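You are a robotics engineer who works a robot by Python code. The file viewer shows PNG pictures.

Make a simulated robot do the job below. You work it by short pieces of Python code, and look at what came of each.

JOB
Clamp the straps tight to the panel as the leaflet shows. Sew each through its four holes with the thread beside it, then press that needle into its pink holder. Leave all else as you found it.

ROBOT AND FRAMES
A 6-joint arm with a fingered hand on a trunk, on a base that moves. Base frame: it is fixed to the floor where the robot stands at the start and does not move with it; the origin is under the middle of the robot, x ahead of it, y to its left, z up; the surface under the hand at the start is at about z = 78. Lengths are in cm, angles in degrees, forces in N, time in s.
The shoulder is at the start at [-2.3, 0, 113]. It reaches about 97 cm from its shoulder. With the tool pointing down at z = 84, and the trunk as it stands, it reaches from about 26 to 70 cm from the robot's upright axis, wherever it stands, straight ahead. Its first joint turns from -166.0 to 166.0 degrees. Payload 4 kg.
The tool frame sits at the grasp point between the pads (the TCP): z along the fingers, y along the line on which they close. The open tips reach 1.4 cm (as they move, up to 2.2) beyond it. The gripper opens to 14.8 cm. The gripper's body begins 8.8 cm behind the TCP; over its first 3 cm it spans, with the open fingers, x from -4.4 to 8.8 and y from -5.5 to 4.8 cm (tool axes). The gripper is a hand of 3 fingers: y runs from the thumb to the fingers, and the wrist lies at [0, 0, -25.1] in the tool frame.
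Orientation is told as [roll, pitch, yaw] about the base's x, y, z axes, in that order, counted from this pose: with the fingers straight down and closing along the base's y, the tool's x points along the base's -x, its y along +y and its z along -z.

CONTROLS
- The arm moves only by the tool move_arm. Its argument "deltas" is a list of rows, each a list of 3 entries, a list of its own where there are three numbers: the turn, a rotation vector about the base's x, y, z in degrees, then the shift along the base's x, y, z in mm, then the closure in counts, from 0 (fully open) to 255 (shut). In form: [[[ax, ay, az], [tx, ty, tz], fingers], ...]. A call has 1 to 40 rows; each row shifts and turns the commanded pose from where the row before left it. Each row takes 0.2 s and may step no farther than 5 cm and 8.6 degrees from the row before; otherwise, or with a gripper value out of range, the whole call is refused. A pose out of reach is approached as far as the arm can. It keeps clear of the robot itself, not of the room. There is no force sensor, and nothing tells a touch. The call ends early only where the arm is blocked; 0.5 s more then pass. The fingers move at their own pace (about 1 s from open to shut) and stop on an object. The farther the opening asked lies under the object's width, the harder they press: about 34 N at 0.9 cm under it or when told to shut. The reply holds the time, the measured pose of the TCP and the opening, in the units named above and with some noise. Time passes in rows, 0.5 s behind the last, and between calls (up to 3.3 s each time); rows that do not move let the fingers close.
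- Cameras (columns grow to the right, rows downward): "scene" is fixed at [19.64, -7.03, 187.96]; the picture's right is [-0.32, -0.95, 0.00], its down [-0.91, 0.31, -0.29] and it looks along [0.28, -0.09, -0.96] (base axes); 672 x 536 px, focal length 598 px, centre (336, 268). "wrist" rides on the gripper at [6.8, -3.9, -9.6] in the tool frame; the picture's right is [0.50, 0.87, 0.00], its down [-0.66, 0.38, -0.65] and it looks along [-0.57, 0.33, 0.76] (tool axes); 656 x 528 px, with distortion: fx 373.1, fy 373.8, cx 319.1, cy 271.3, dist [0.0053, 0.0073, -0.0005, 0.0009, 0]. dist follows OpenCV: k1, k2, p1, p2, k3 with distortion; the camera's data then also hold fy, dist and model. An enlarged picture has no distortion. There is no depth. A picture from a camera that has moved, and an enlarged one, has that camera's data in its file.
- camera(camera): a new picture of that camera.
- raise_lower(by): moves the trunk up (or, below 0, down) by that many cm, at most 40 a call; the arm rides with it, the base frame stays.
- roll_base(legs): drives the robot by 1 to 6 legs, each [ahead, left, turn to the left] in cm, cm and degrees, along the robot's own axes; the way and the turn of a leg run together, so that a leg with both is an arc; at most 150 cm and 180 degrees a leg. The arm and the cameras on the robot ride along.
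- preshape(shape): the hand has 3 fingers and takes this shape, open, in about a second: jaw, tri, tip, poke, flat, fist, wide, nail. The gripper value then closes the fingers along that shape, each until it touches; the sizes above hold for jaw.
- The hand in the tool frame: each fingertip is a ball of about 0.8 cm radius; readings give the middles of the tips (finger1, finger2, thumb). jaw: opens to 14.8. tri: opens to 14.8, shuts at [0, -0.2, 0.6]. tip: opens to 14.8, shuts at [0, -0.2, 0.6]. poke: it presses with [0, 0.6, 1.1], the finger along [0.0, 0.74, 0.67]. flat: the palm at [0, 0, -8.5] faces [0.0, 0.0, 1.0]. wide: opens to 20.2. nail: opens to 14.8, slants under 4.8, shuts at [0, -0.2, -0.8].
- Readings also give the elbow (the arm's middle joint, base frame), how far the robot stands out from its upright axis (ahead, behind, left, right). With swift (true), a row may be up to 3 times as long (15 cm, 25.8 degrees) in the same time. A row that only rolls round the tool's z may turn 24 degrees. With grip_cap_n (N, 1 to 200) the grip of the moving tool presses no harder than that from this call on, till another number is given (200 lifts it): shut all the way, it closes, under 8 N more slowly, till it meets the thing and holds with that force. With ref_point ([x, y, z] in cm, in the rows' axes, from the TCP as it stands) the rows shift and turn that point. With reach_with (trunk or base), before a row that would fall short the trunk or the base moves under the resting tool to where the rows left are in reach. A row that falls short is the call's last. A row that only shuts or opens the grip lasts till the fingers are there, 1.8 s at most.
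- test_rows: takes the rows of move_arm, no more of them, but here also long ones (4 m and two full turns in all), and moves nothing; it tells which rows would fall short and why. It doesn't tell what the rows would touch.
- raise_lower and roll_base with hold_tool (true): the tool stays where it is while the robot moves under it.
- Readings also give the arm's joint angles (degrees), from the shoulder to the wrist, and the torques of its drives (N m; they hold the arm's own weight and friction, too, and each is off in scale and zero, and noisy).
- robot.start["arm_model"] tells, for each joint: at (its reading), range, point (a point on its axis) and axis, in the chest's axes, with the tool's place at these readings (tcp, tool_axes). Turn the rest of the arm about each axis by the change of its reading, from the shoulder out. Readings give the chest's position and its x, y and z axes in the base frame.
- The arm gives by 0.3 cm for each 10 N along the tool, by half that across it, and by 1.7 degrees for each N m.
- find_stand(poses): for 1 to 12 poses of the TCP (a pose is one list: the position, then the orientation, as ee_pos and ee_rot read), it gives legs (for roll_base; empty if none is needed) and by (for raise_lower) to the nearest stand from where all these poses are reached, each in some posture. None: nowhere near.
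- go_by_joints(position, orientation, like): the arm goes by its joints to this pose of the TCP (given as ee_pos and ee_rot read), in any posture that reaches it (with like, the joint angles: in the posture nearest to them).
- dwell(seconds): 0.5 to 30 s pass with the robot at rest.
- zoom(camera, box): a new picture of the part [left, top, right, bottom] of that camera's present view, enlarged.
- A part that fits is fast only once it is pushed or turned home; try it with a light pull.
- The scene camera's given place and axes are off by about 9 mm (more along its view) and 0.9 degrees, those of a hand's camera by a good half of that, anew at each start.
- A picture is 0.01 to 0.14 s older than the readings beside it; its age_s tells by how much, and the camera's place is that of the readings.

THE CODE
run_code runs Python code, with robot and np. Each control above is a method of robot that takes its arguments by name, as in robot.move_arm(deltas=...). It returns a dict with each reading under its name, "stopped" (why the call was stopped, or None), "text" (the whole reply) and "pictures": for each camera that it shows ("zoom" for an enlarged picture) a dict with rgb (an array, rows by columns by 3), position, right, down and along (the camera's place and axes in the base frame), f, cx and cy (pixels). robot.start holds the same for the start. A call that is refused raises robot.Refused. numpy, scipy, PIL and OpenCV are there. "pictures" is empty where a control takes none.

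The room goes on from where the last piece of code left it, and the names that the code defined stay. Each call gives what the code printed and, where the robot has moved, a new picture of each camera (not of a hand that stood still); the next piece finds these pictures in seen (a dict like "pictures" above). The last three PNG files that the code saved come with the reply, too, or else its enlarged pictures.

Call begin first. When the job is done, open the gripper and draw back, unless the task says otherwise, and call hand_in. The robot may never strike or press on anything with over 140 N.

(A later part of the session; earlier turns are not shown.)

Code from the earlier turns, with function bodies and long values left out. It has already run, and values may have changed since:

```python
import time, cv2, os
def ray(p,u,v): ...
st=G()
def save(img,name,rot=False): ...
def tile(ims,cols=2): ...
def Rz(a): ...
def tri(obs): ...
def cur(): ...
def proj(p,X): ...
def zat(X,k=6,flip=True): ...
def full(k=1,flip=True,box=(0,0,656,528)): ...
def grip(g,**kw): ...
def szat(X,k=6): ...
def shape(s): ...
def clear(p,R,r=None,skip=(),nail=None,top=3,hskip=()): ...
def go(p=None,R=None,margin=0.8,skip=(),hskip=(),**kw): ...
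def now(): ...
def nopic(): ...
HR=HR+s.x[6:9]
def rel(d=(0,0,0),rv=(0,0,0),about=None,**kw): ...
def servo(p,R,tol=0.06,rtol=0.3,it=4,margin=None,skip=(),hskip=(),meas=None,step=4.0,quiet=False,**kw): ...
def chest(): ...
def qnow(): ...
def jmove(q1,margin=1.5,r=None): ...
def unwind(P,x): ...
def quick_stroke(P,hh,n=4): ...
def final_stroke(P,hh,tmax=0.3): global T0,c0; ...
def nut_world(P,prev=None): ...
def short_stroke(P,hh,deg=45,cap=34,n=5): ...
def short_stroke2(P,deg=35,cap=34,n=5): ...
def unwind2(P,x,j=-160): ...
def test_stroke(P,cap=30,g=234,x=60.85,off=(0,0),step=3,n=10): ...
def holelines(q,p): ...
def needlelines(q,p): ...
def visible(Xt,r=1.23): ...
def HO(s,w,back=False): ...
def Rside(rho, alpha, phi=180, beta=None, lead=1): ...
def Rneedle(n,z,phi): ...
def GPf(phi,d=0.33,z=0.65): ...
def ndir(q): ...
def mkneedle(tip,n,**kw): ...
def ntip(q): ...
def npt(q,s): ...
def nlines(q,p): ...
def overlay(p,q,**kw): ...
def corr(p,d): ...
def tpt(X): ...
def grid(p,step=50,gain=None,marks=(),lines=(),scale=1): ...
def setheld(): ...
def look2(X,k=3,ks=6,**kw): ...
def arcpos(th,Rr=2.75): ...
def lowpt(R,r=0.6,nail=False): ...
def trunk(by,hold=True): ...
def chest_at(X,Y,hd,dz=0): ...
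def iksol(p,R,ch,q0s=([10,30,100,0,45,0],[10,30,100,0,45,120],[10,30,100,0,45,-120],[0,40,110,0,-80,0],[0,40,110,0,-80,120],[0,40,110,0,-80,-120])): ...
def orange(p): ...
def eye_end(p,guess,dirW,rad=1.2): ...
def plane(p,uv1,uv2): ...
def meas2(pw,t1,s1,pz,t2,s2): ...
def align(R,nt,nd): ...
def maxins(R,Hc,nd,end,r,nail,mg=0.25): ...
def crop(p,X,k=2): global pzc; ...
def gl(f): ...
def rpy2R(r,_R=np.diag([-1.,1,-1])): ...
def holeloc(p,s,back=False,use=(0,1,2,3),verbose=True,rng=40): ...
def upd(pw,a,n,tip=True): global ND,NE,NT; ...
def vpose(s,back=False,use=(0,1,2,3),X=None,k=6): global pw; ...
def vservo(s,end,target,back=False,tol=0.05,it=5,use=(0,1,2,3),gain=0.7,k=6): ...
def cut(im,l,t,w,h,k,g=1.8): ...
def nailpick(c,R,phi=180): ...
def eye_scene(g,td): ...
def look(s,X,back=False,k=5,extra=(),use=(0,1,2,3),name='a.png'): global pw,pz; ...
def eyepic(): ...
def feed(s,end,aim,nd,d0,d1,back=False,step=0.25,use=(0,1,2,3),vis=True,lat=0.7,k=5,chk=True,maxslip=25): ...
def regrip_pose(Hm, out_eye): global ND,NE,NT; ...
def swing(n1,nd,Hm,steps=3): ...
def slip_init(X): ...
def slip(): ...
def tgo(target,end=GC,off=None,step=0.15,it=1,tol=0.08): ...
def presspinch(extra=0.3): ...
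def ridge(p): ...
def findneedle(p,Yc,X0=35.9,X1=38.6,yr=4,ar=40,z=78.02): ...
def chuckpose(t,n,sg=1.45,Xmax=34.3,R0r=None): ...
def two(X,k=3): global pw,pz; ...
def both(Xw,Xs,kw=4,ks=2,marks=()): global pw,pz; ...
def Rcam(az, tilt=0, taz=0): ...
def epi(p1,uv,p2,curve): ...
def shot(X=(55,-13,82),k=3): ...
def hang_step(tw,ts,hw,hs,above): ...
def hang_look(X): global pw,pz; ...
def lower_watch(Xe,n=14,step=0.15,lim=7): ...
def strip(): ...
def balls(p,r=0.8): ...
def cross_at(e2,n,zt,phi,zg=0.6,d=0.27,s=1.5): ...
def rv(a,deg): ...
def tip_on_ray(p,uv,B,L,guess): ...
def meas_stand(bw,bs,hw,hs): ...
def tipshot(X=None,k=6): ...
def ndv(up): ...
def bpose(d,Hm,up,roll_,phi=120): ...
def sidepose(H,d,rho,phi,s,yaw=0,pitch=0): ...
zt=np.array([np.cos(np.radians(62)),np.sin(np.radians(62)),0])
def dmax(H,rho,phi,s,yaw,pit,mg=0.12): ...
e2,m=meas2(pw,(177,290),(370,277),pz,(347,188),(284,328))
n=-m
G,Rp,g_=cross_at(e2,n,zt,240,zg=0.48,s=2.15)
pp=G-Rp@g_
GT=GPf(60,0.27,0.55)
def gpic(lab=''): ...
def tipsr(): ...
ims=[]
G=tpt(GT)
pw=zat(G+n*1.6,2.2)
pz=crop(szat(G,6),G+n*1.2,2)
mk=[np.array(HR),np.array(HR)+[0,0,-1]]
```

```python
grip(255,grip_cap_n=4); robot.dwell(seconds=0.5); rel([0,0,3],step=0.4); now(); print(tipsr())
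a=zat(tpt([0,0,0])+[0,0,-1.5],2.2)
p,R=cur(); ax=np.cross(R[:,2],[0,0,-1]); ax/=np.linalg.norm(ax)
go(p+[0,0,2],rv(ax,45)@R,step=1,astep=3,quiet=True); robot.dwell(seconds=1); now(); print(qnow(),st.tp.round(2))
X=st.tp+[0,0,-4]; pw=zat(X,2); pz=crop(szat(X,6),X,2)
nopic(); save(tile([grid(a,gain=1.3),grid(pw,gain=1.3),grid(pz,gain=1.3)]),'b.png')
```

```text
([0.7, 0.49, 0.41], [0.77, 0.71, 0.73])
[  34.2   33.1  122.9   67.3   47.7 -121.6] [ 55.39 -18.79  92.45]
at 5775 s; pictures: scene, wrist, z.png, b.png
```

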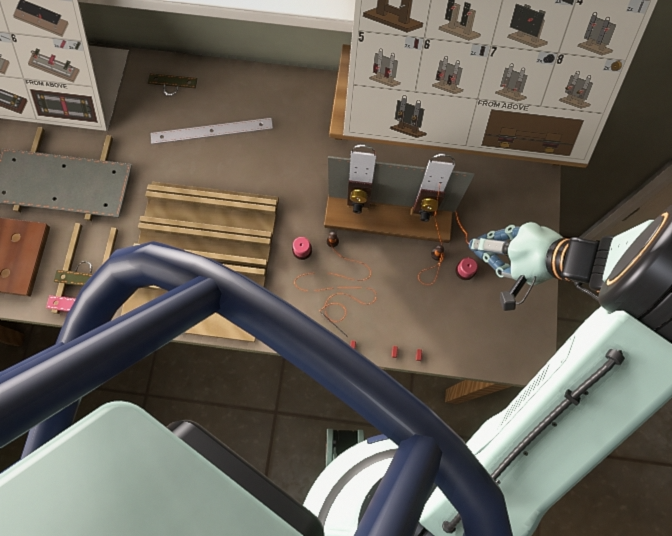

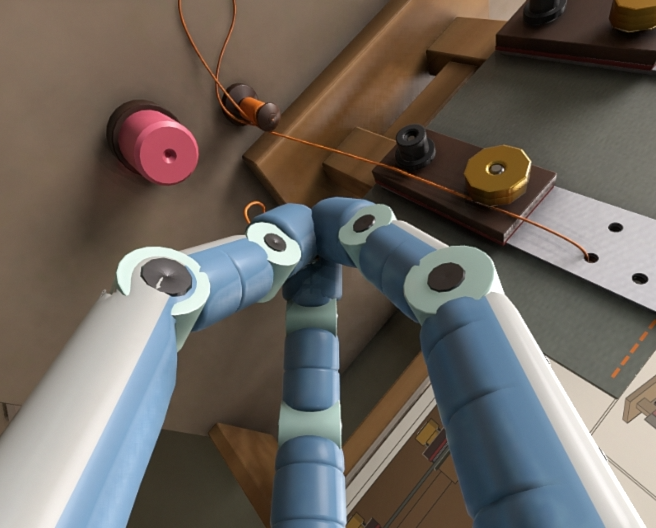

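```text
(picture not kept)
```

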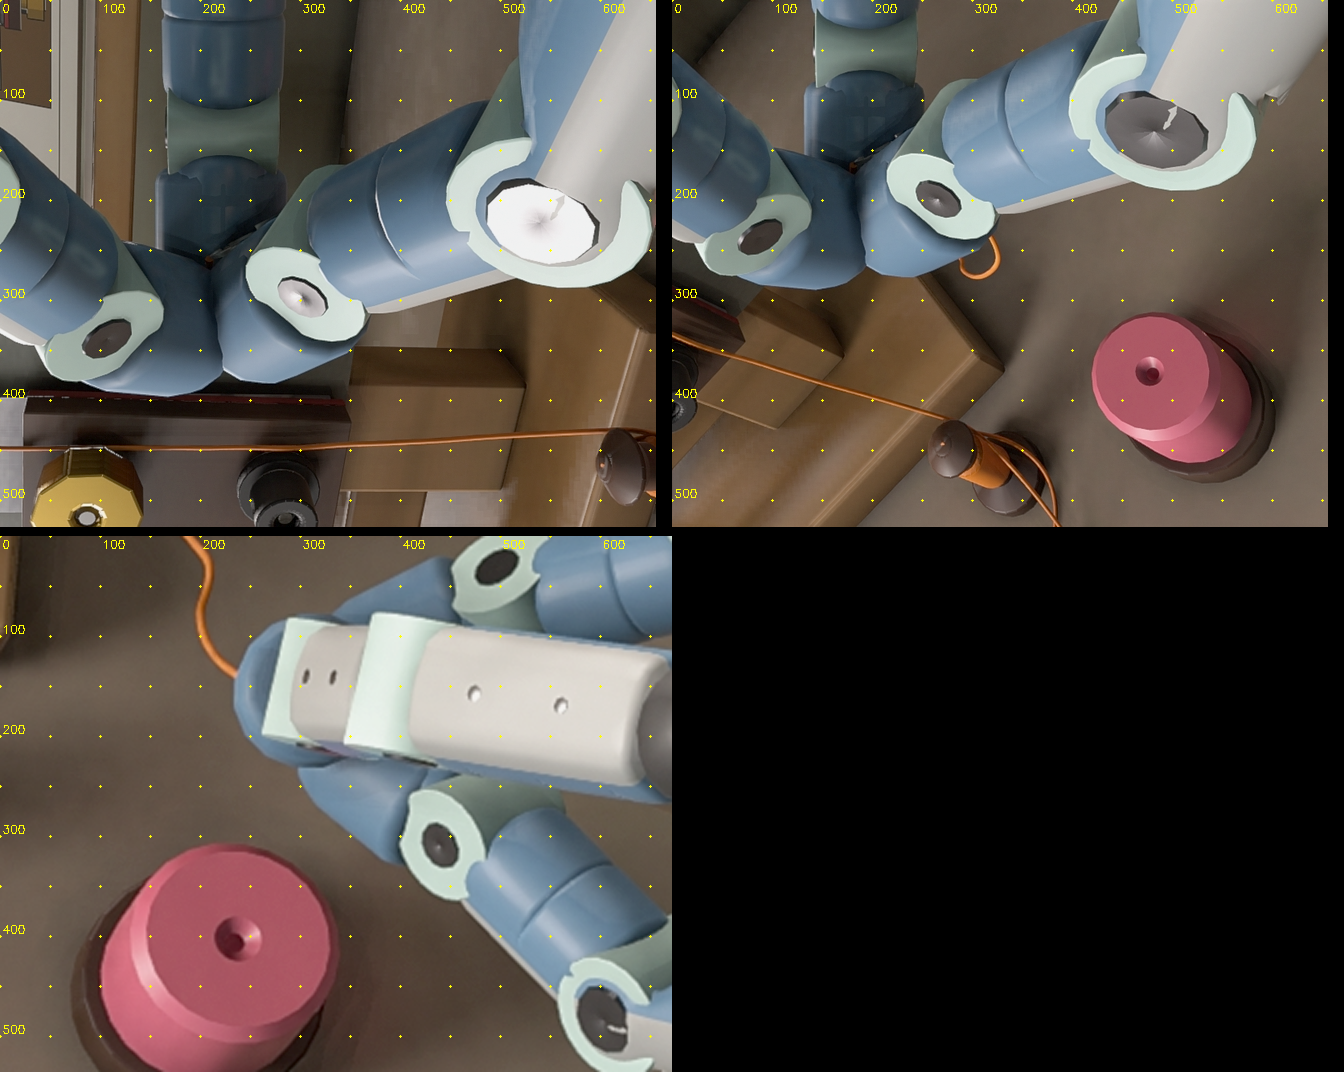

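```python
p,R=cur()
go(p+[-2,-2,1],rv(ax,20)@R,step=1,astep=3,quiet=True); now(); print(qnow())
p,R=cur(); Rd=align(R,np.array([0,0,1.]),np.array([0,0,-1.])); go(p,Rd,step=1,astep=3,quiet=True); now(); print(qnow())
go(p,Rz(-70)@Rd,step=1,astep=4,quiet=True); robot.dwell(seconds=1); now(); print(qnow(),st.tp.round(2),tipsr())
X=st.tp+[0,0,-1]; pw=zat(X,1.6); pz=szat(X,6)
nopic(); save(tile([grid(pw,gain=1.3),grid(pz,gain=1.3)]),'b.png')
```

```text
[ 27.6  24.5 124.7  44.1  33.2 -94.5]
[ 15.5  23.  122.4   2.6  29.3 -45.9]
[ 15.5  22.9 122.6   2.6  28.9  24. ] [ 53.36 -20.66  93.45] ([0.7, 0.49, 0.41], [0.77, 0.71, 0.73])
at 5790 s; pictures: scene, wrist, z.png, b.png
```

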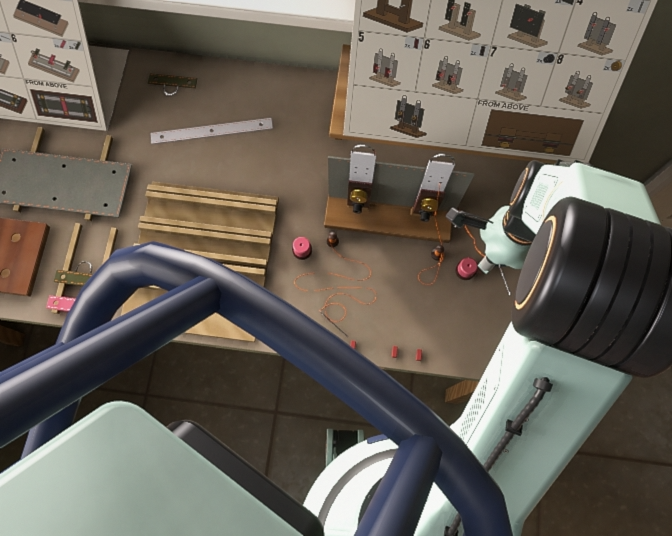

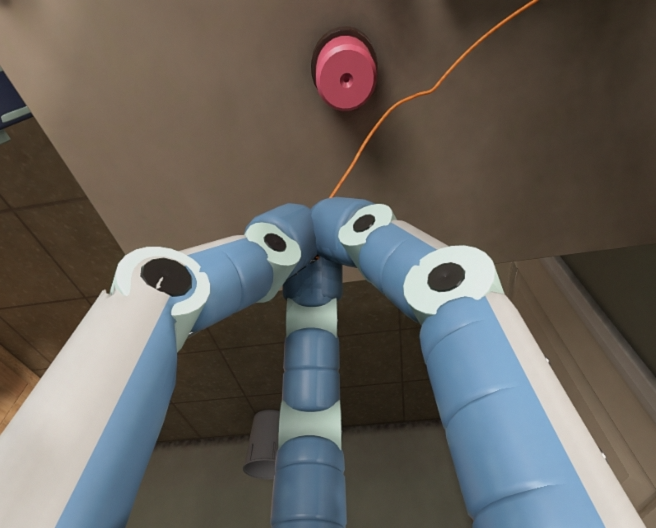

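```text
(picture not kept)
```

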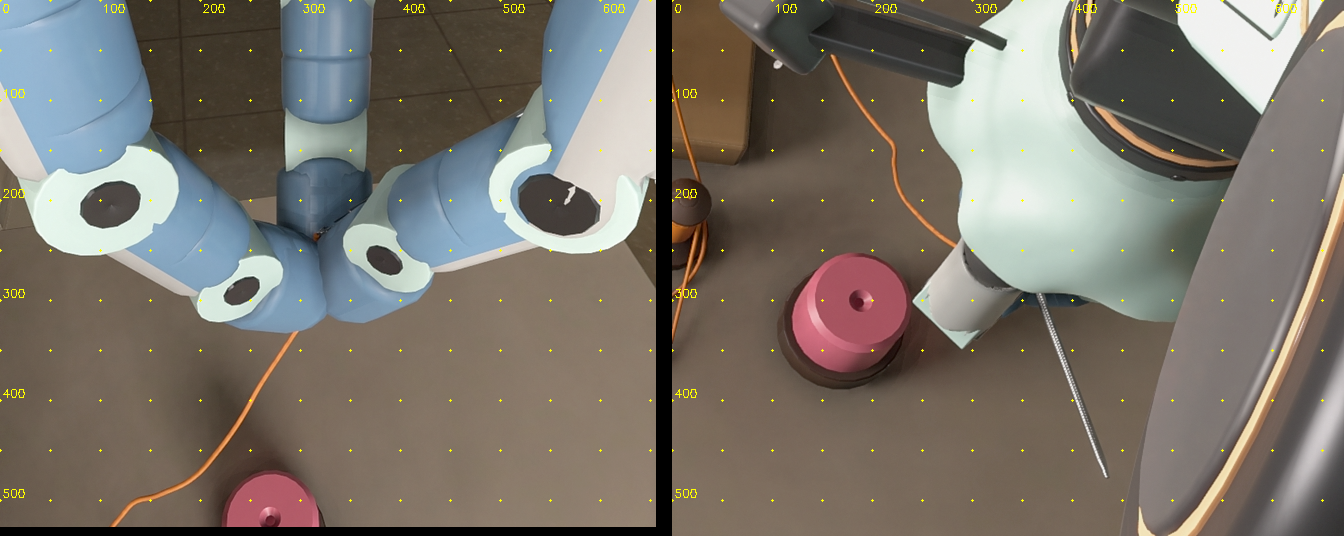

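```python
def insc(pz):
    q=dict(pz); R=st.tR; q['position']=R.T@(pz['position']-st.tp)
    for k in('right','down','along'): q[k]=R.T@pz[k]
    return q
A1=insc(pz); obsT=[(A1,435,477)]; 
p,R=cur(); go(p,Rz(-75)@R,step=1,astep=4,quiet=True); robot.dwell(seconds=1); now(); print(qnow(),st.tp.round(2),tipsr())
X=tpt([-3,-1.8,0]); pz=szat(X,6); A2=insc(pz); pw=zat(tpt([-0.8,-0.5,0]),6)
nopic(); save(tile([grid(pw,gain=1.6),grid(pz,gain=1.3)]),'b.png')
```

```text
[ 15.8  23.2 122.1   2.7  29.7  98.8] [ 53.28 -20.73  93.38] ([0.65, 0.56, 0.41], [0.82, 0.8, 0.73])
at 5800 s; pictures: scene, wrist, z.png, b.png
```

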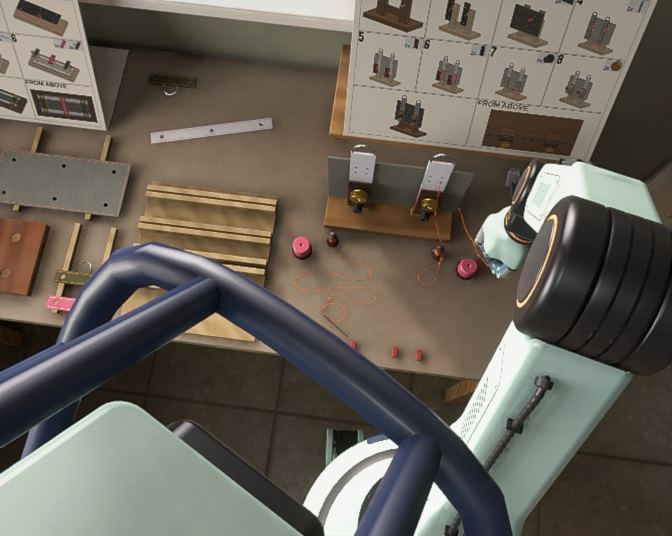

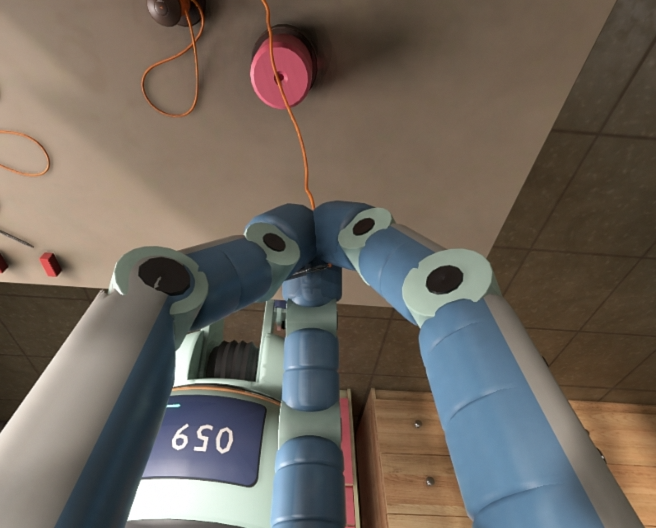

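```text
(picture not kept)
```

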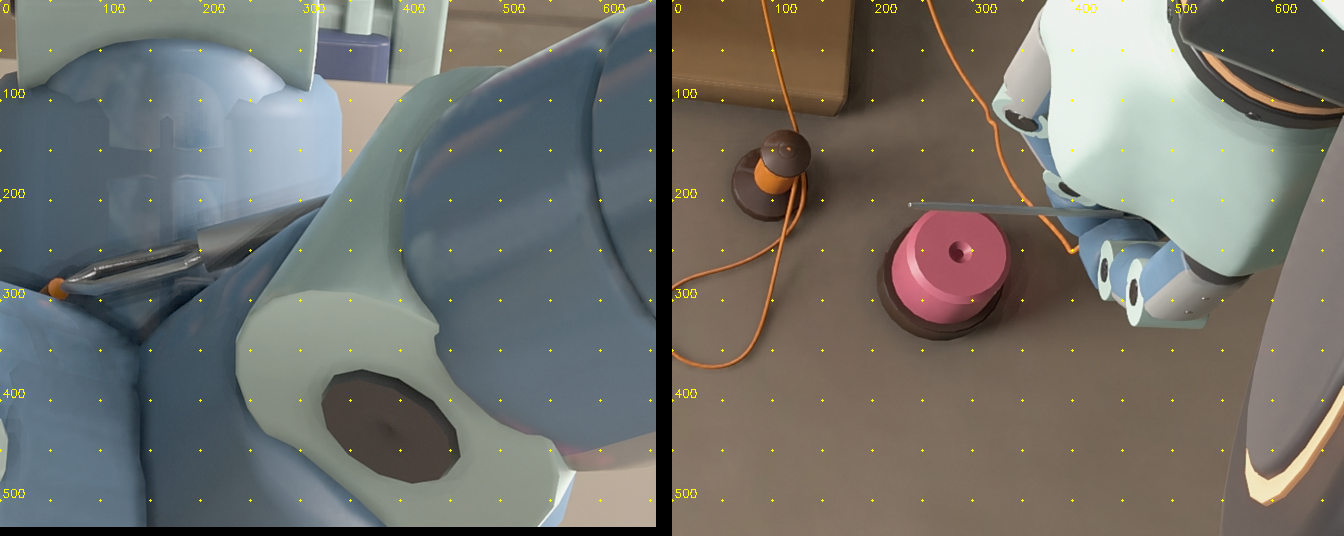

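```python
def lineT(pw,w1,w2,pz,s1,s2):
    # planes -> line in tool frame; w1 = eye end (wrist), s1 = tip (scene)
    n1=plane(pw,w1,w2); n2=plane(pz,s1,s2); n1/=np.linalg.norm(n1); n2/=np.linalg.norm(n2); d=np.cross(n1,n2); ang=np.degrees(np.arcsin(np.linalg.norm(d))); d/=np.linalg.norm(d)
    o,r=ray(pw,*w1); e=o+r*((pz['position']-o)@n2)/(r@n2)
    o,r=ray(pz,*s1); t=o+r*((pw['position']-o)@n1)/(r@n1)
    T=lambda x:pw['tR'].T@(x-pw['tp']); e,t=T(e),T(t); u=(t-e)/np.linalg.norm(t-e)
    print('eye',e.round(2),'tip',t.round(2),'len %.2f'%np.linalg.norm(t-e),'dir',u.round(3),'az %.1f el %.1f'%(np.degrees(np.arctan2(u[1],u[0])),np.degrees(np.arcsin(-u[2]))),'planes %.0f'%ang); return e,t
e,t=lineT(pw,(57,290),(315,213),pz,(237,205),(458,217))
print(tri([(A1,435,477),(A2,237,205)]))
ims=[];
for i in range(4):
    robot.dwell(seconds=4); now(); a=zat(tpt([-0.8,-0.5,0]),6); b=szat(X,6); ims+=[grid(a,gain=1.6)[150:380,0:330],grid(b,gain=1.3)[100:330,200:530]]; print(tipsr())
nopic(); save(tile(ims,4),'b.png')
```

```text
eye [ 0.17  0.62 -0.1 ] tip [-3.83 -4.98 -2.49] len 7.28 dir [-0.55  -0.768 -0.328] az -125.6 el 19.2 planes 60
(array([-5.51 , -5.163, -6.583]), [0.141, 0.141])
([0.65, 0.56, 0.41], [0.82, 0.8, 0.73])
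([0.65, 0.56, 0.41], [0.82, 0.8, 0.73])
([0.65, 0.56, 0.41], [0.82, 0.8, 0.73])
([0.65, 0.56, 0.41], [0.82, 0.8, 0.73])
at 5823 s; pictures: scene, wrist, z.png, b.png
```

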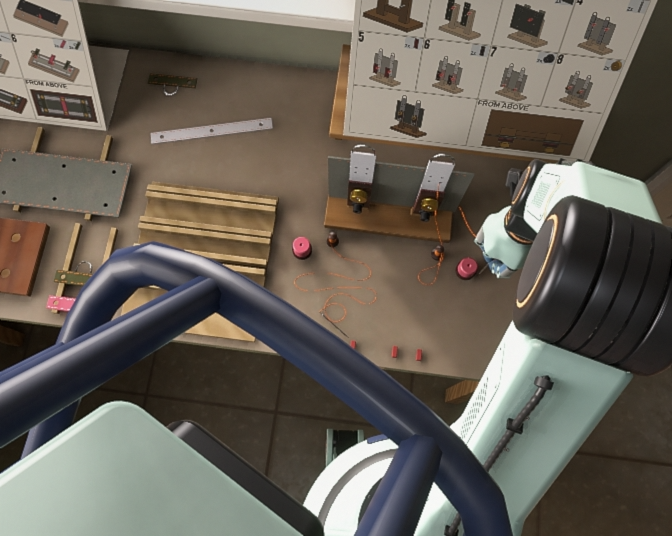

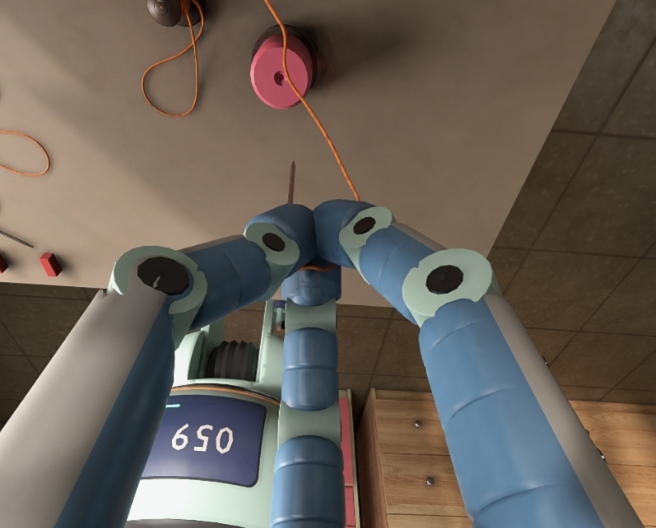

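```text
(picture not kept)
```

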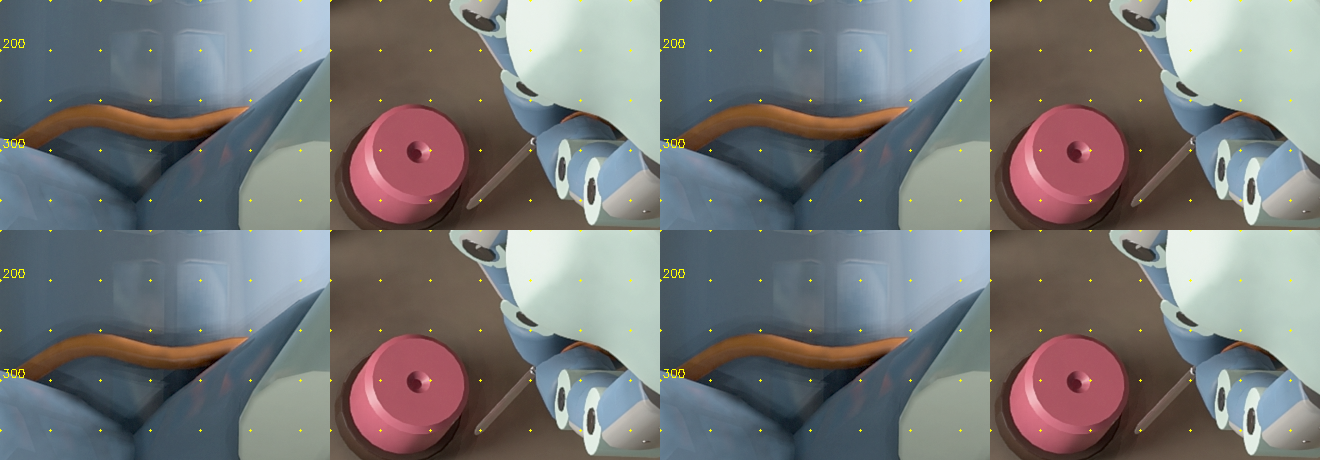

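```python
X=st.tp+[0.5,1.0,-9.5]; pw=zat(X,3); pz=crop(szat(X,6),X,2); nopic(); save(tile([grid(pw,gain=1.3),grid(pz,gain=1.3)]),'a.png')
```

```text
at 5827 s; pictures: z.png, a.png
```

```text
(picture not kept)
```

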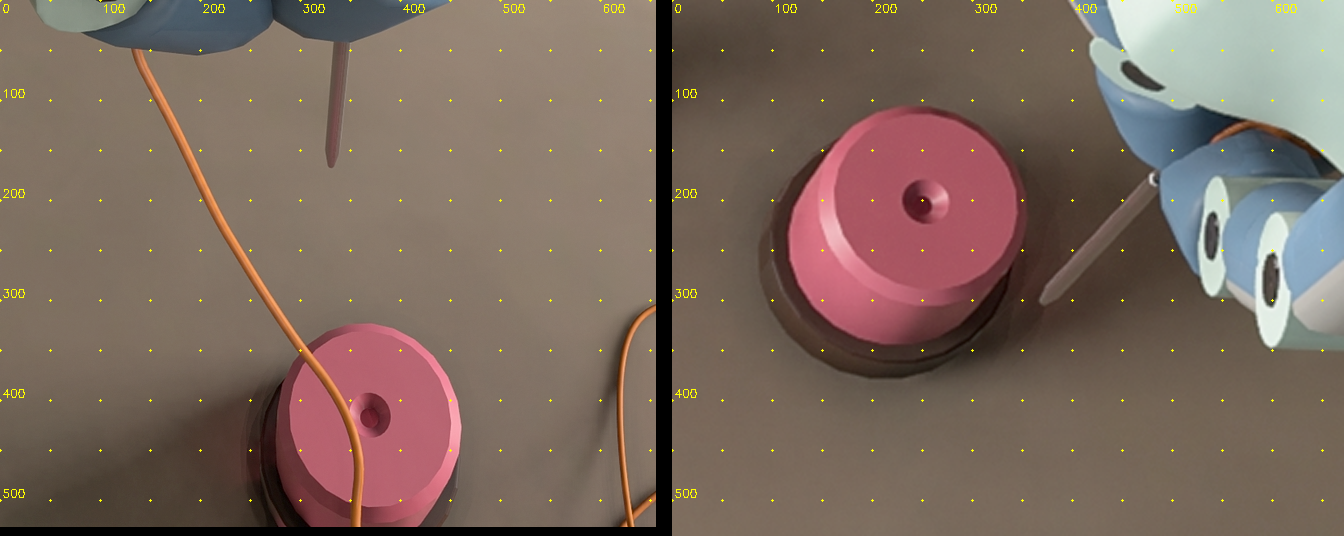

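```python
h=hang_step((330,167),(370,304),(369,414),(253,201),0.6); hang_look(h+[0,0,0.5])
```

```text
tip [ 52.82 -19.84  85.52] [0.033, 0.033] hole [ 55.42 -18.83  81.64] [0.012, 0.012] d [ 2.6   1.01 -3.88] tip-TCP [-0.46  0.89 -7.86]
at 5838 s; pictures: scene, wrist, z.png, a.png
```

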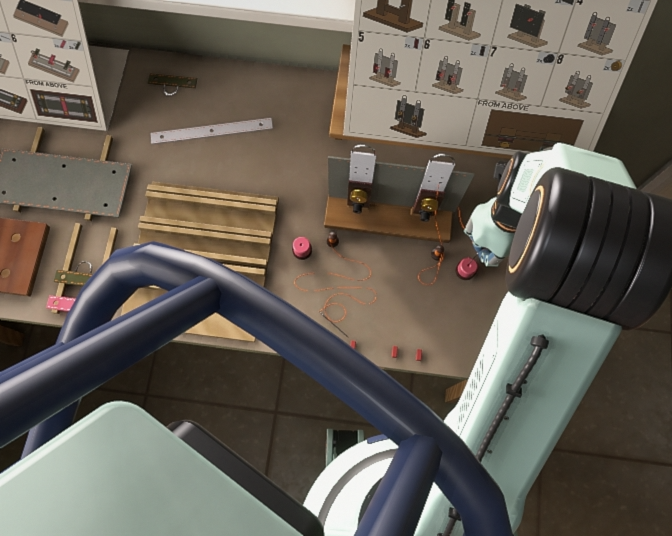

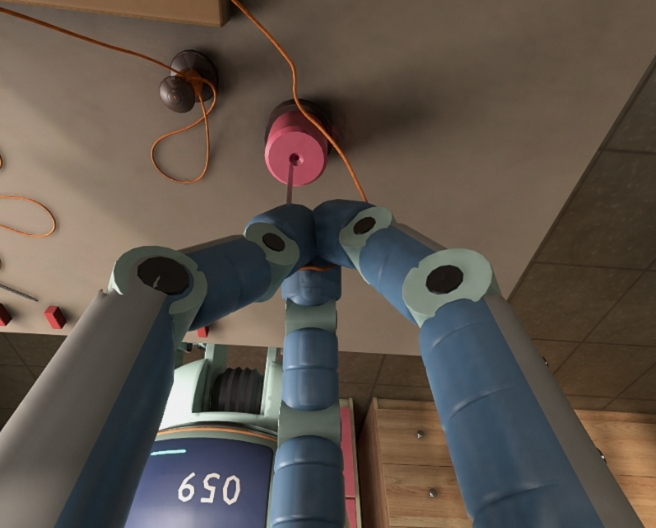

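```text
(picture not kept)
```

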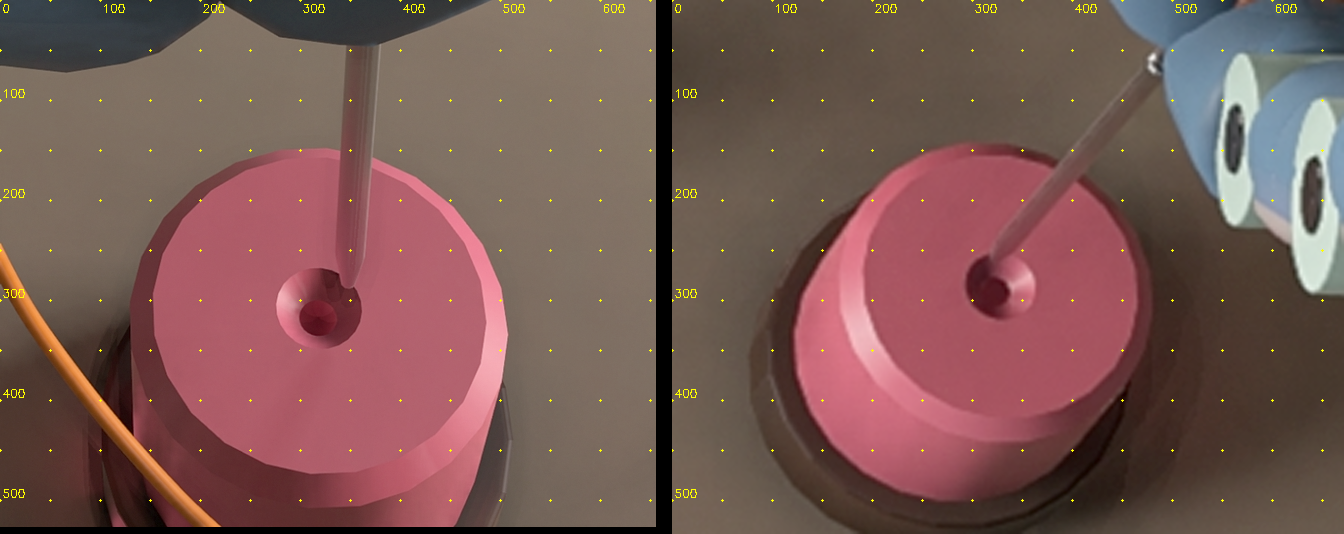

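```python
h=hang_step((348,289),(318,262),(319,308),(329,286),0.1); hang_look(h+[0,0,0.5]); a=[grid(pw,gain=1.3),grid(pz,gain=1.3)]
rel([0,0,-1.3],step=0.12); robot.dwell(seconds=0.7); now(); hang_look(h+[0,0,0.5]); save(tile(a+[grid(pw,gain=1.3),grid(pz,gain=1.3)]),'a.png')
```

```text
tip [ 55.54 -18.65  81.98] [0.009, 0.009] hole [ 55.48 -18.87  81.45] [0.019, 0.019] d [-0.06 -0.22 -0.53] tip-TCP [-0.59  1.05 -8.01]
at 5849 s; pictures: scene, wrist, z.png, a.png
```

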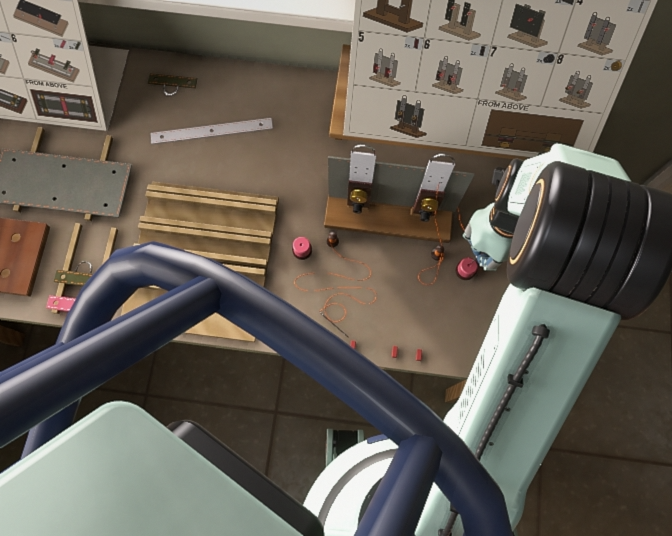

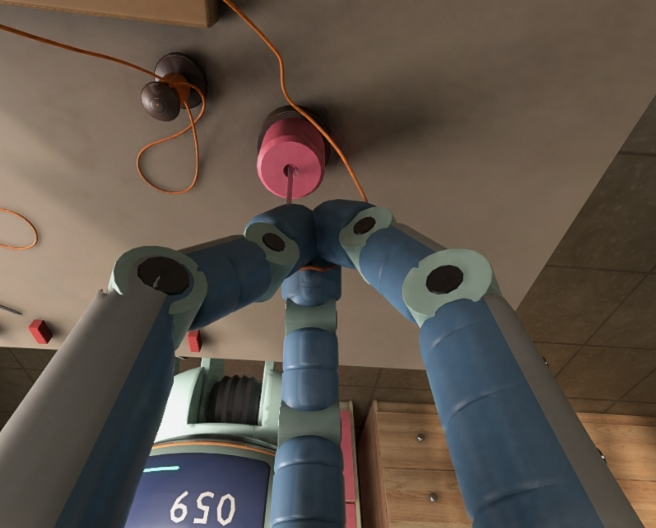

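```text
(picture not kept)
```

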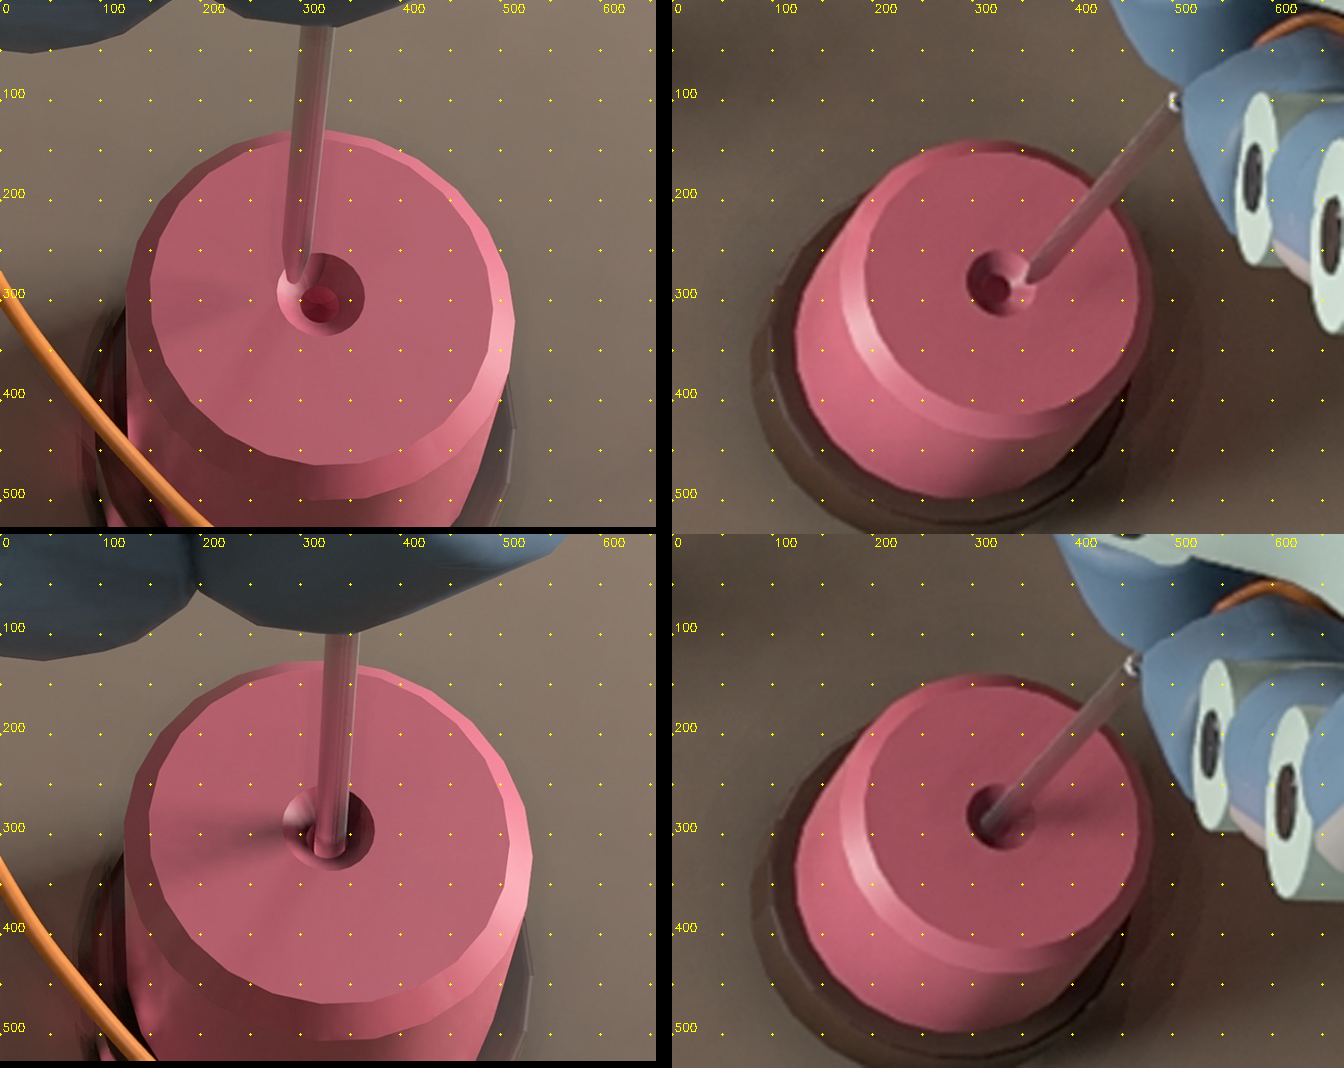

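```python
rel([0,0,-0.6],step=0.12); 
for g in (245,235,222,205): grip(g)
robot.dwell(seconds=1.0); now()
X=np.array([55.4,-18.8,85.5]); pw=zat(X,3); pz=crop(szat(X,6),X,2); nopic(); save(tile([grid(pw,gain=1.3),grid(pz,gain=1.3)]),'a.png')
```

```text
at 5859 s; pictures: scene, wrist, z.png, a.png
```

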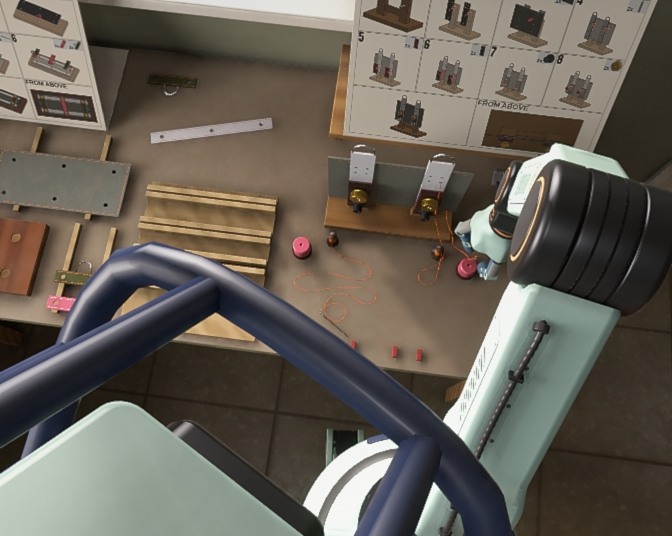

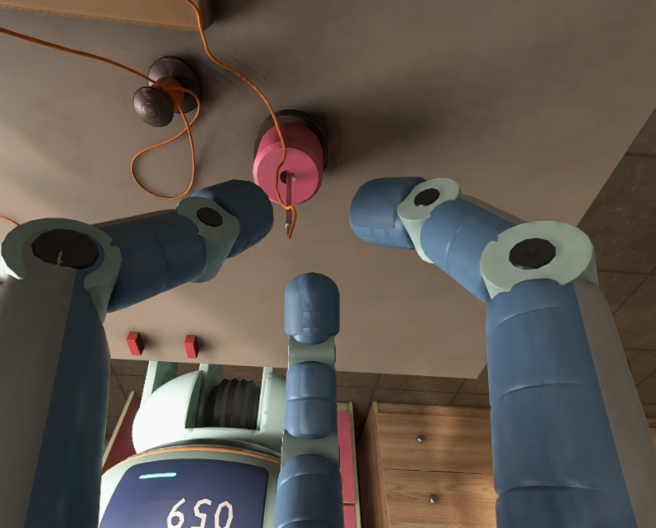

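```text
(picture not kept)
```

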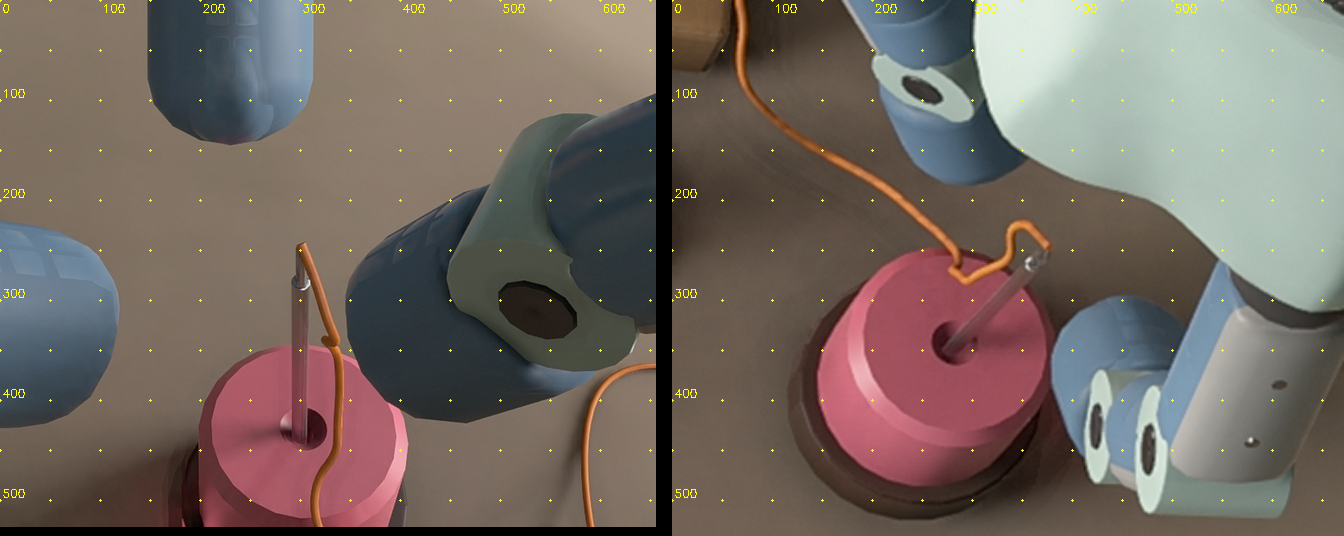

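```python
rel([0,0,6],step=1); go([48,-24,102],quiet=True); now(); ims=[]
for s in ('flat','fist','poke','tip'):
    shape(s); print(s,0,st.last['fingertips'],st.last['grip_width'])
    for g in (128,230,255):
        grip(g,grip_cap_n=2); now(); print(s,g,st.tips.tolist(),st.last['grip_width'])
        if g in(128,255): ims.append(cv2.resize(full()['rgb'],(328,264)))
    grip(0)
shape('jaw'); grip(218); nopic(); save(tile(ims,4),'a.png')
```

```text
flat 0 [[1.43, 1.22, 1.4], [-1.46, 0.78, 1.41], [-0.04, 3.14, -0.93]] 14.19
flat 128 [[1.26, 1.17, 1.37], [-1.57, 0.82, 1.42], [0.0, 3.32, -1.13]] 14.19
flat 230 [[1.26, 1.17, 1.37], [-1.57, 0.82, 1.42], [0.0, 3.32, -1.13]] 14.19
flat 255 [[1.26, 1.17, 1.37], [-1.57, 0.82, 1.42], [0.0, 3.32, -1.13]] 14.19
fist 0 [[-1.46, -1.15, -1.77], [1.36, -2.34, -3.99], [-0.06, 3.49, -3.55]] 0.0
fist 128 [[-1.63, -1.07, -1.91], [1.45, -2.34, -3.93], [-0.02, 3.52, -3.9]] 0.0
fist 230 [[-1.67, -1.08, -1.98], [1.43, -2.2, -3.98], [0.0, 3.59, -3.93]] 0.0
fist 255 [[-1.67, -1.08, -1.98], [1.43, -2.2, -3.98], [-0.01, 3.59, -3.89]] 0.0
poke 0 [[1.56, 0.94, -3.04], [-1.47, 0.7, -3.11], [-0.01, 0.57, 0.49]] 0.0
poke 128 [[1.74, 0.87, -3.26], [-1.61, 0.95, -3.19], [0.01, 0.04, 0.63]] 0.0
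poke 230 [[1.74, 0.87, -3.26], [-1.61, 0.95, -3.19], [0.01, 0.04, 0.63]] 0.0
poke 255 [[1.74, 0.87, -3.26], [-1.61, 0.95, -3.19], [0.01, 0.04, 0.63]] 0.0
tip 0 [[6.99, 4.03, 0.51], [-6.99, 3.99, 0.62], [0.02, -7.98, 0.57]] 14.48
tip 128 [[3.85, 2.23, 0.62], [-3.98, 2.18, 0.58], [0.03, -4.54, 0.61]] 7.39
tip 230 [[1.3, 0.71, 0.68], [-1.34, 0.77, 0.61], [0.01, -1.51, 0.62]] 1.27
tip 255 [[0.64, 0.44, 0.74], [-0.71, 0.43, 0.68], [0.04, -0.66, 0.66]] 0.01
at 5941 s; pictures: scene, wrist, z.png, a.png
```

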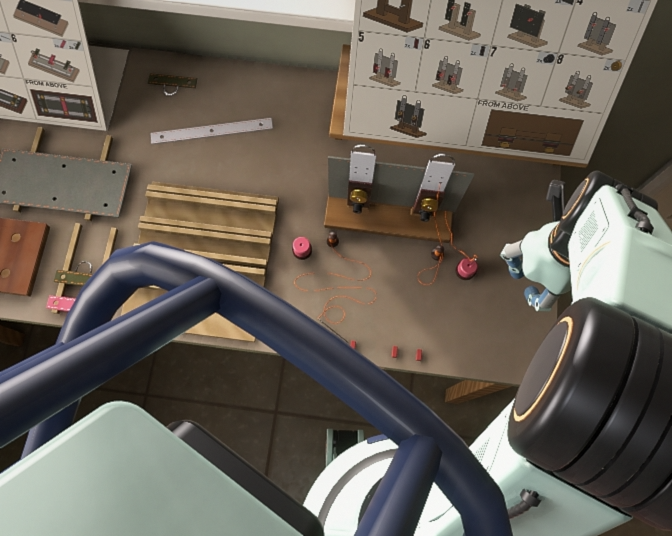

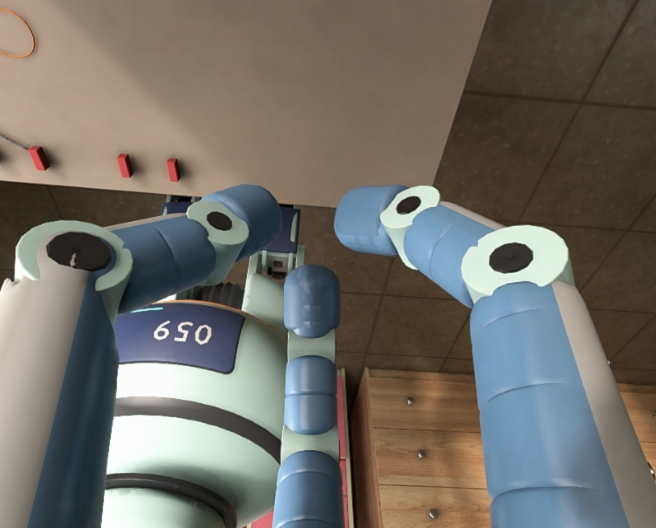

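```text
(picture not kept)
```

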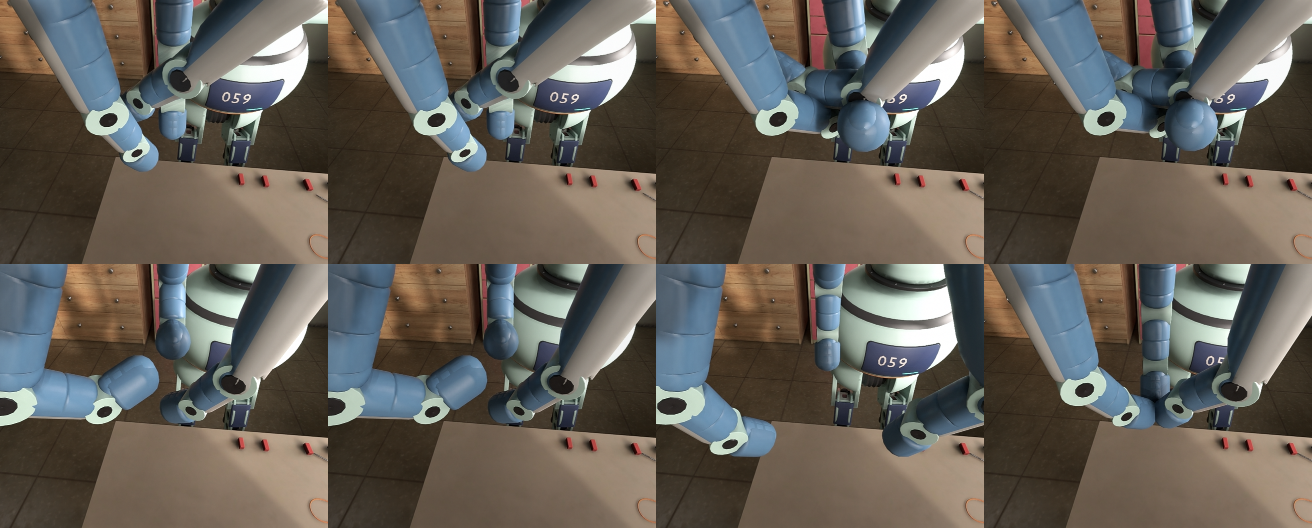

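```python
def entry_ok(H,rho,phi,s,yaw,pit):
    return min(clear(*sidepose(H,d,rho,phi,s,yaw,pit),r=1.0,top=1,nail=False)[0] for d in(-0.4,0.5))
for side,hole,sg in(('R','LI',1),('R','UO',1),('R','UI',1),('L','LI',-1),('L','UO',-1),('L','LO',-1),('L','UI',-1)):
    H=HO(side,hole,back=True)
    for phi in(120,180):
        res=[]
        for rho in(0,15,30,45,60,75,90):
            b=max((entry_ok(H,sg*rho,phi,2.2,yaw,pit)[0]-0.01*np.hypot(yaw,pit),yaw,pit) for yaw in(-6,0,6) for pit in(-6,-3,0,3,6))
            e=entry_ok(H,sg*rho,phi,2.2,b[1],b[2]); res.append((rho,b[1],b[2],e[0],e[1]))
        print(side,hole,phi,res)
```

```text
R LI 120 [(0, -6, 3, 0.81, 'leaflet'), (15, -6, 3, 0.5, 'leaflet'), (30, -6, 0, 0.43, 'SR'), (45, -6, -3, 0.07, 'SR'), (60, -6, -6, -0.71, 'leaflet'), (75, -6, -6, -2.27, 'leaflet'), (90, -6, -6, -3.85, 'leaflet')]
R LI 180 [(0, 6, 3, 0.82, 'GR'), (15, 6, 3, 0.51, 'GR'), (30, 6, 0, 0.62, 'PJ'), (45, 6, -3, 0.6, 'PJ'), (60, 6, -6, 0.68, 'PJ'), (75, 0, -6, 0.3, 'PJ'), (90, -6, -6, -0.05, 'PJ')]
R UO 120 [(0, -6, 3, 0.95, 'SR'), (15, -6, 3, 0.85, 'SR'), (30, -6, 3, 0.6, 'leaflet'), (45, -6, 0, 0.3, 'leaflet'), (60, -6, -6, -0.03, 'leaflet'), (75, -6, -6, -1.59, 'leaflet'), (90, -6, -6, -3.18, 'leaflet')]
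R UO 180 [(0, 6, 3, 1.29, 'SR'), (15, 6, 3, 1.52, 'PJ'), (30, 6, 3, 0.98, 'PJ'), (45, 6, 0, 0.68, 'PJ'), (60, 6, -3, 0.7, 'PJ'), (75, 0, -6, 0.31, 'PJ'), (90, -6, -6, -0.05, 'PJ')]
R UI 120 [(0, -6, 3, 1.29, 'SR'), (15, -6, 3, 0.85, 'SR'), (30, -6, 3, 0.65, 'leaflet'), (45, -6, 0, 0.32, 'SR'), (60, -6, -6, -0.26, 'SR'), (75, -6, -6, -1.54, 'leaflet'), (90, -6, -6, -3.13, 'leaflet')]
R UI 180 [(0, 6, 6, 1.02, 'leaflet'), (15, 6, 3, 1.07, 'SR'), (30, 6, 3, 0.98, 'PJ'), (45, 6, 0, 0.68, 'PJ'), (60, 6, -3, 0.69, 'PJ'), (75, 0, -6, 0.3, 'PJ'), (90, -6, -6, -0.05, 'PJ')]
L LI 120 [(0, -6, 3, 0.84, 'GL'), (15, -6, 3, 0.52, 'GL'), (30, -6, 3, 0.76, 'PJ'), (45, -6, 0, 0.68, 'PJ'), (60, -6, -3, 0.69, 'PJ'), (75, 0, -6, 0.3, 'PJ'), (90, 0, -6, 0.42, 'PJ')]
L LI 180 [(0, 6, 3, 0.91, 'PJ'), (15, 6, 3, 0.57, 'SL'), (30, 6, 6, 0.97, 'SL'), (45, -6, 6, 1.09, 'GL'), (60, -6, 6, 0.9, 'GL'), (75, -6, 6, 0.67, 'GL'), (90, -6, -3, 0.52, 'PJ')]
L UO 120 [(0, -6, 3, 1.29, 'SL'), (15, -6, 3, 1.55, 'PJ'), (30, -6, 3, 1.01, 'PJ'), (45, -6, 3, 0.76, 'PJ'), (60, -6, 0, 0.72, 'PJ'), (75, -6, -6, 0.8, 'PJ'), (90, -6, -6, 0.88, 'PJ')]
L UO 180 [(0, 6, 6, 1.18, 'SL'), (15, 6, 6, 1.1, 'SL'), (30, 0, 6, 1.0, 'SL'), (45, -6, 6, 1.14, 'SL'), (60, -6, 6, 1.65, 'SL'), (75, -6, 6, 1.53, 'PJ'), (90, -6, 6, 0.97, 'PJ')]
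L LO 120 [(0, -6, 3, 0.91, 'PJ'), (15, -6, 3, 0.73, 'PJ'), (30, -6, 3, 0.76, 'PJ'), (45, -6, 0, 0.68, 'PJ'), (60, -6, -3, 0.71, 'PJ'), (75, -6, -6, 0.8, 'PJ'), (90, -6, -6, 0.57, 'leaflet')]
L LO 180 [(0, 6, 3, 0.84, 'GL'), (15, 6, 6, 1.1, 'SL'), (30, 0, 6, 1.0, 'SL'), (45, -6, 6, 1.09, 'GL'), (60, -6, 6, 1.01, 'PJ'), (75, -6, 6, 0.91, 'PJ'), (90, -6, 6, 0.88, 'PJ')]
L UI 120 [(0, -6, 6, 1.04, 'leaflet'), (15, -6, 3, 1.07, 'SL'), (30, -6, 3, 1.01, 'PJ'), (45, -6, 3, 0.76, 'PJ'), (60, -6, 0, 0.7, 'PJ'), (75, -6, -6, 0.8, 'PJ'), (90, -6, -6, 0.88, 'PJ')]
L UI 180 [(0, 6, 6, 1.32, 'leaflet'), (15, 6, 6, 1.1, 'SL'), (30, 6, 6, 0.97, 'SL'), (45, -6, 6, 1.13, 'SL'), (60, -6, 6, 1.19, 'SL'), (75, -6, 6, 1.32, 'SL'), (90, -6, 3, 0.88, 'PJ')]
at 5941 s; pictures: none, as the robot has not moved
```

```python
e2=np.array([55.4,-18.9,85.4]); n=np.array([0,0,-1.]); ch=chest()
G,Rp,g_=cross_at(e2,n,zt,180,zg=0.55,s=2.25); pp=G-Rp@g_
ppre=pp-zt*4+[0,0,8]; sol=iksol(ppre,Rp,ch); print(sol)
H=HO('R','LI',back=True); print(iksol(*sidepose(H,-0.4,65,180,2.2,4,-6),ch))
q1=np.array([s for s in sol if s[0][3]>0][0][0])
q=qnow(); q[5]=-20; jmove(q); now(); jmove(q1); now()
go(pp-zt*3.2+[0,0,1.0],Rp,step=2,quiet=True,margin=0.5); now(); print(st.tp.round(2),qnow())
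def look_hold(H0=HR,k=4):
    global pw,pz
    X=np.array(H0)+[0,0,2.4]; pw=zat(X,k); pz=crop(szat(X,6),X,3); nopic(); save(tile([grid(pw,gain=1.3),grid(pz,gain=1.3)]),'a.png')
look_hold()
```

```text
[([50.0, 65.0, 104.0, 71.0, 96.0, -84.0], 19), ([50.0, 65.0, 104.0, -109.0, -96.0, 96.0], 19)]
[([21.0, 55.0, 77.0, 60.0, 86.0, 33.0], 29), ([21.0, 55.0, 77.0, -120.0, -86.0, -147.0], 25)]
t 5947.6 W [ 47.97 -24.29 101.62] [  0.    0.  -93.6] w 2.28 J [24, 8, 127, 4, 39, -20]
t 5952.5 W [ 53.76 -23.23  91.91] [ -18.3   89.6 -136.3] w 2.28 J [50, 65, 104, 71, 96, -84]
[ 53.55 -22.67  84.82] [ 49.   75.5  96.2  71.6  95.3 -86.4]
at 5955 s; pictures: scene, wrist, z.png, a.png
```

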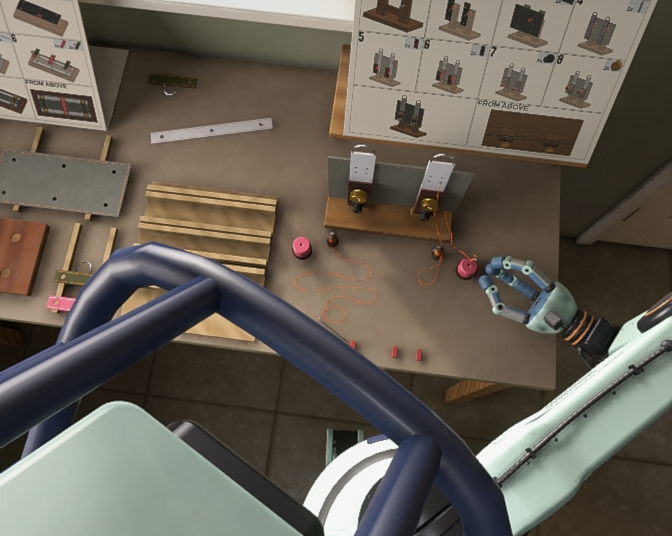

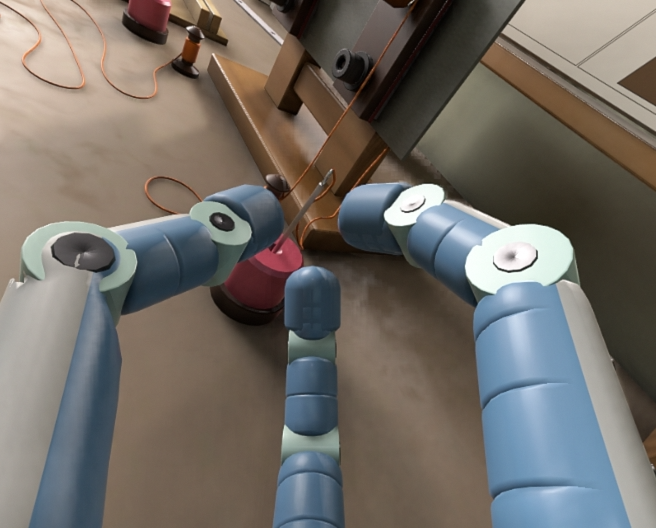

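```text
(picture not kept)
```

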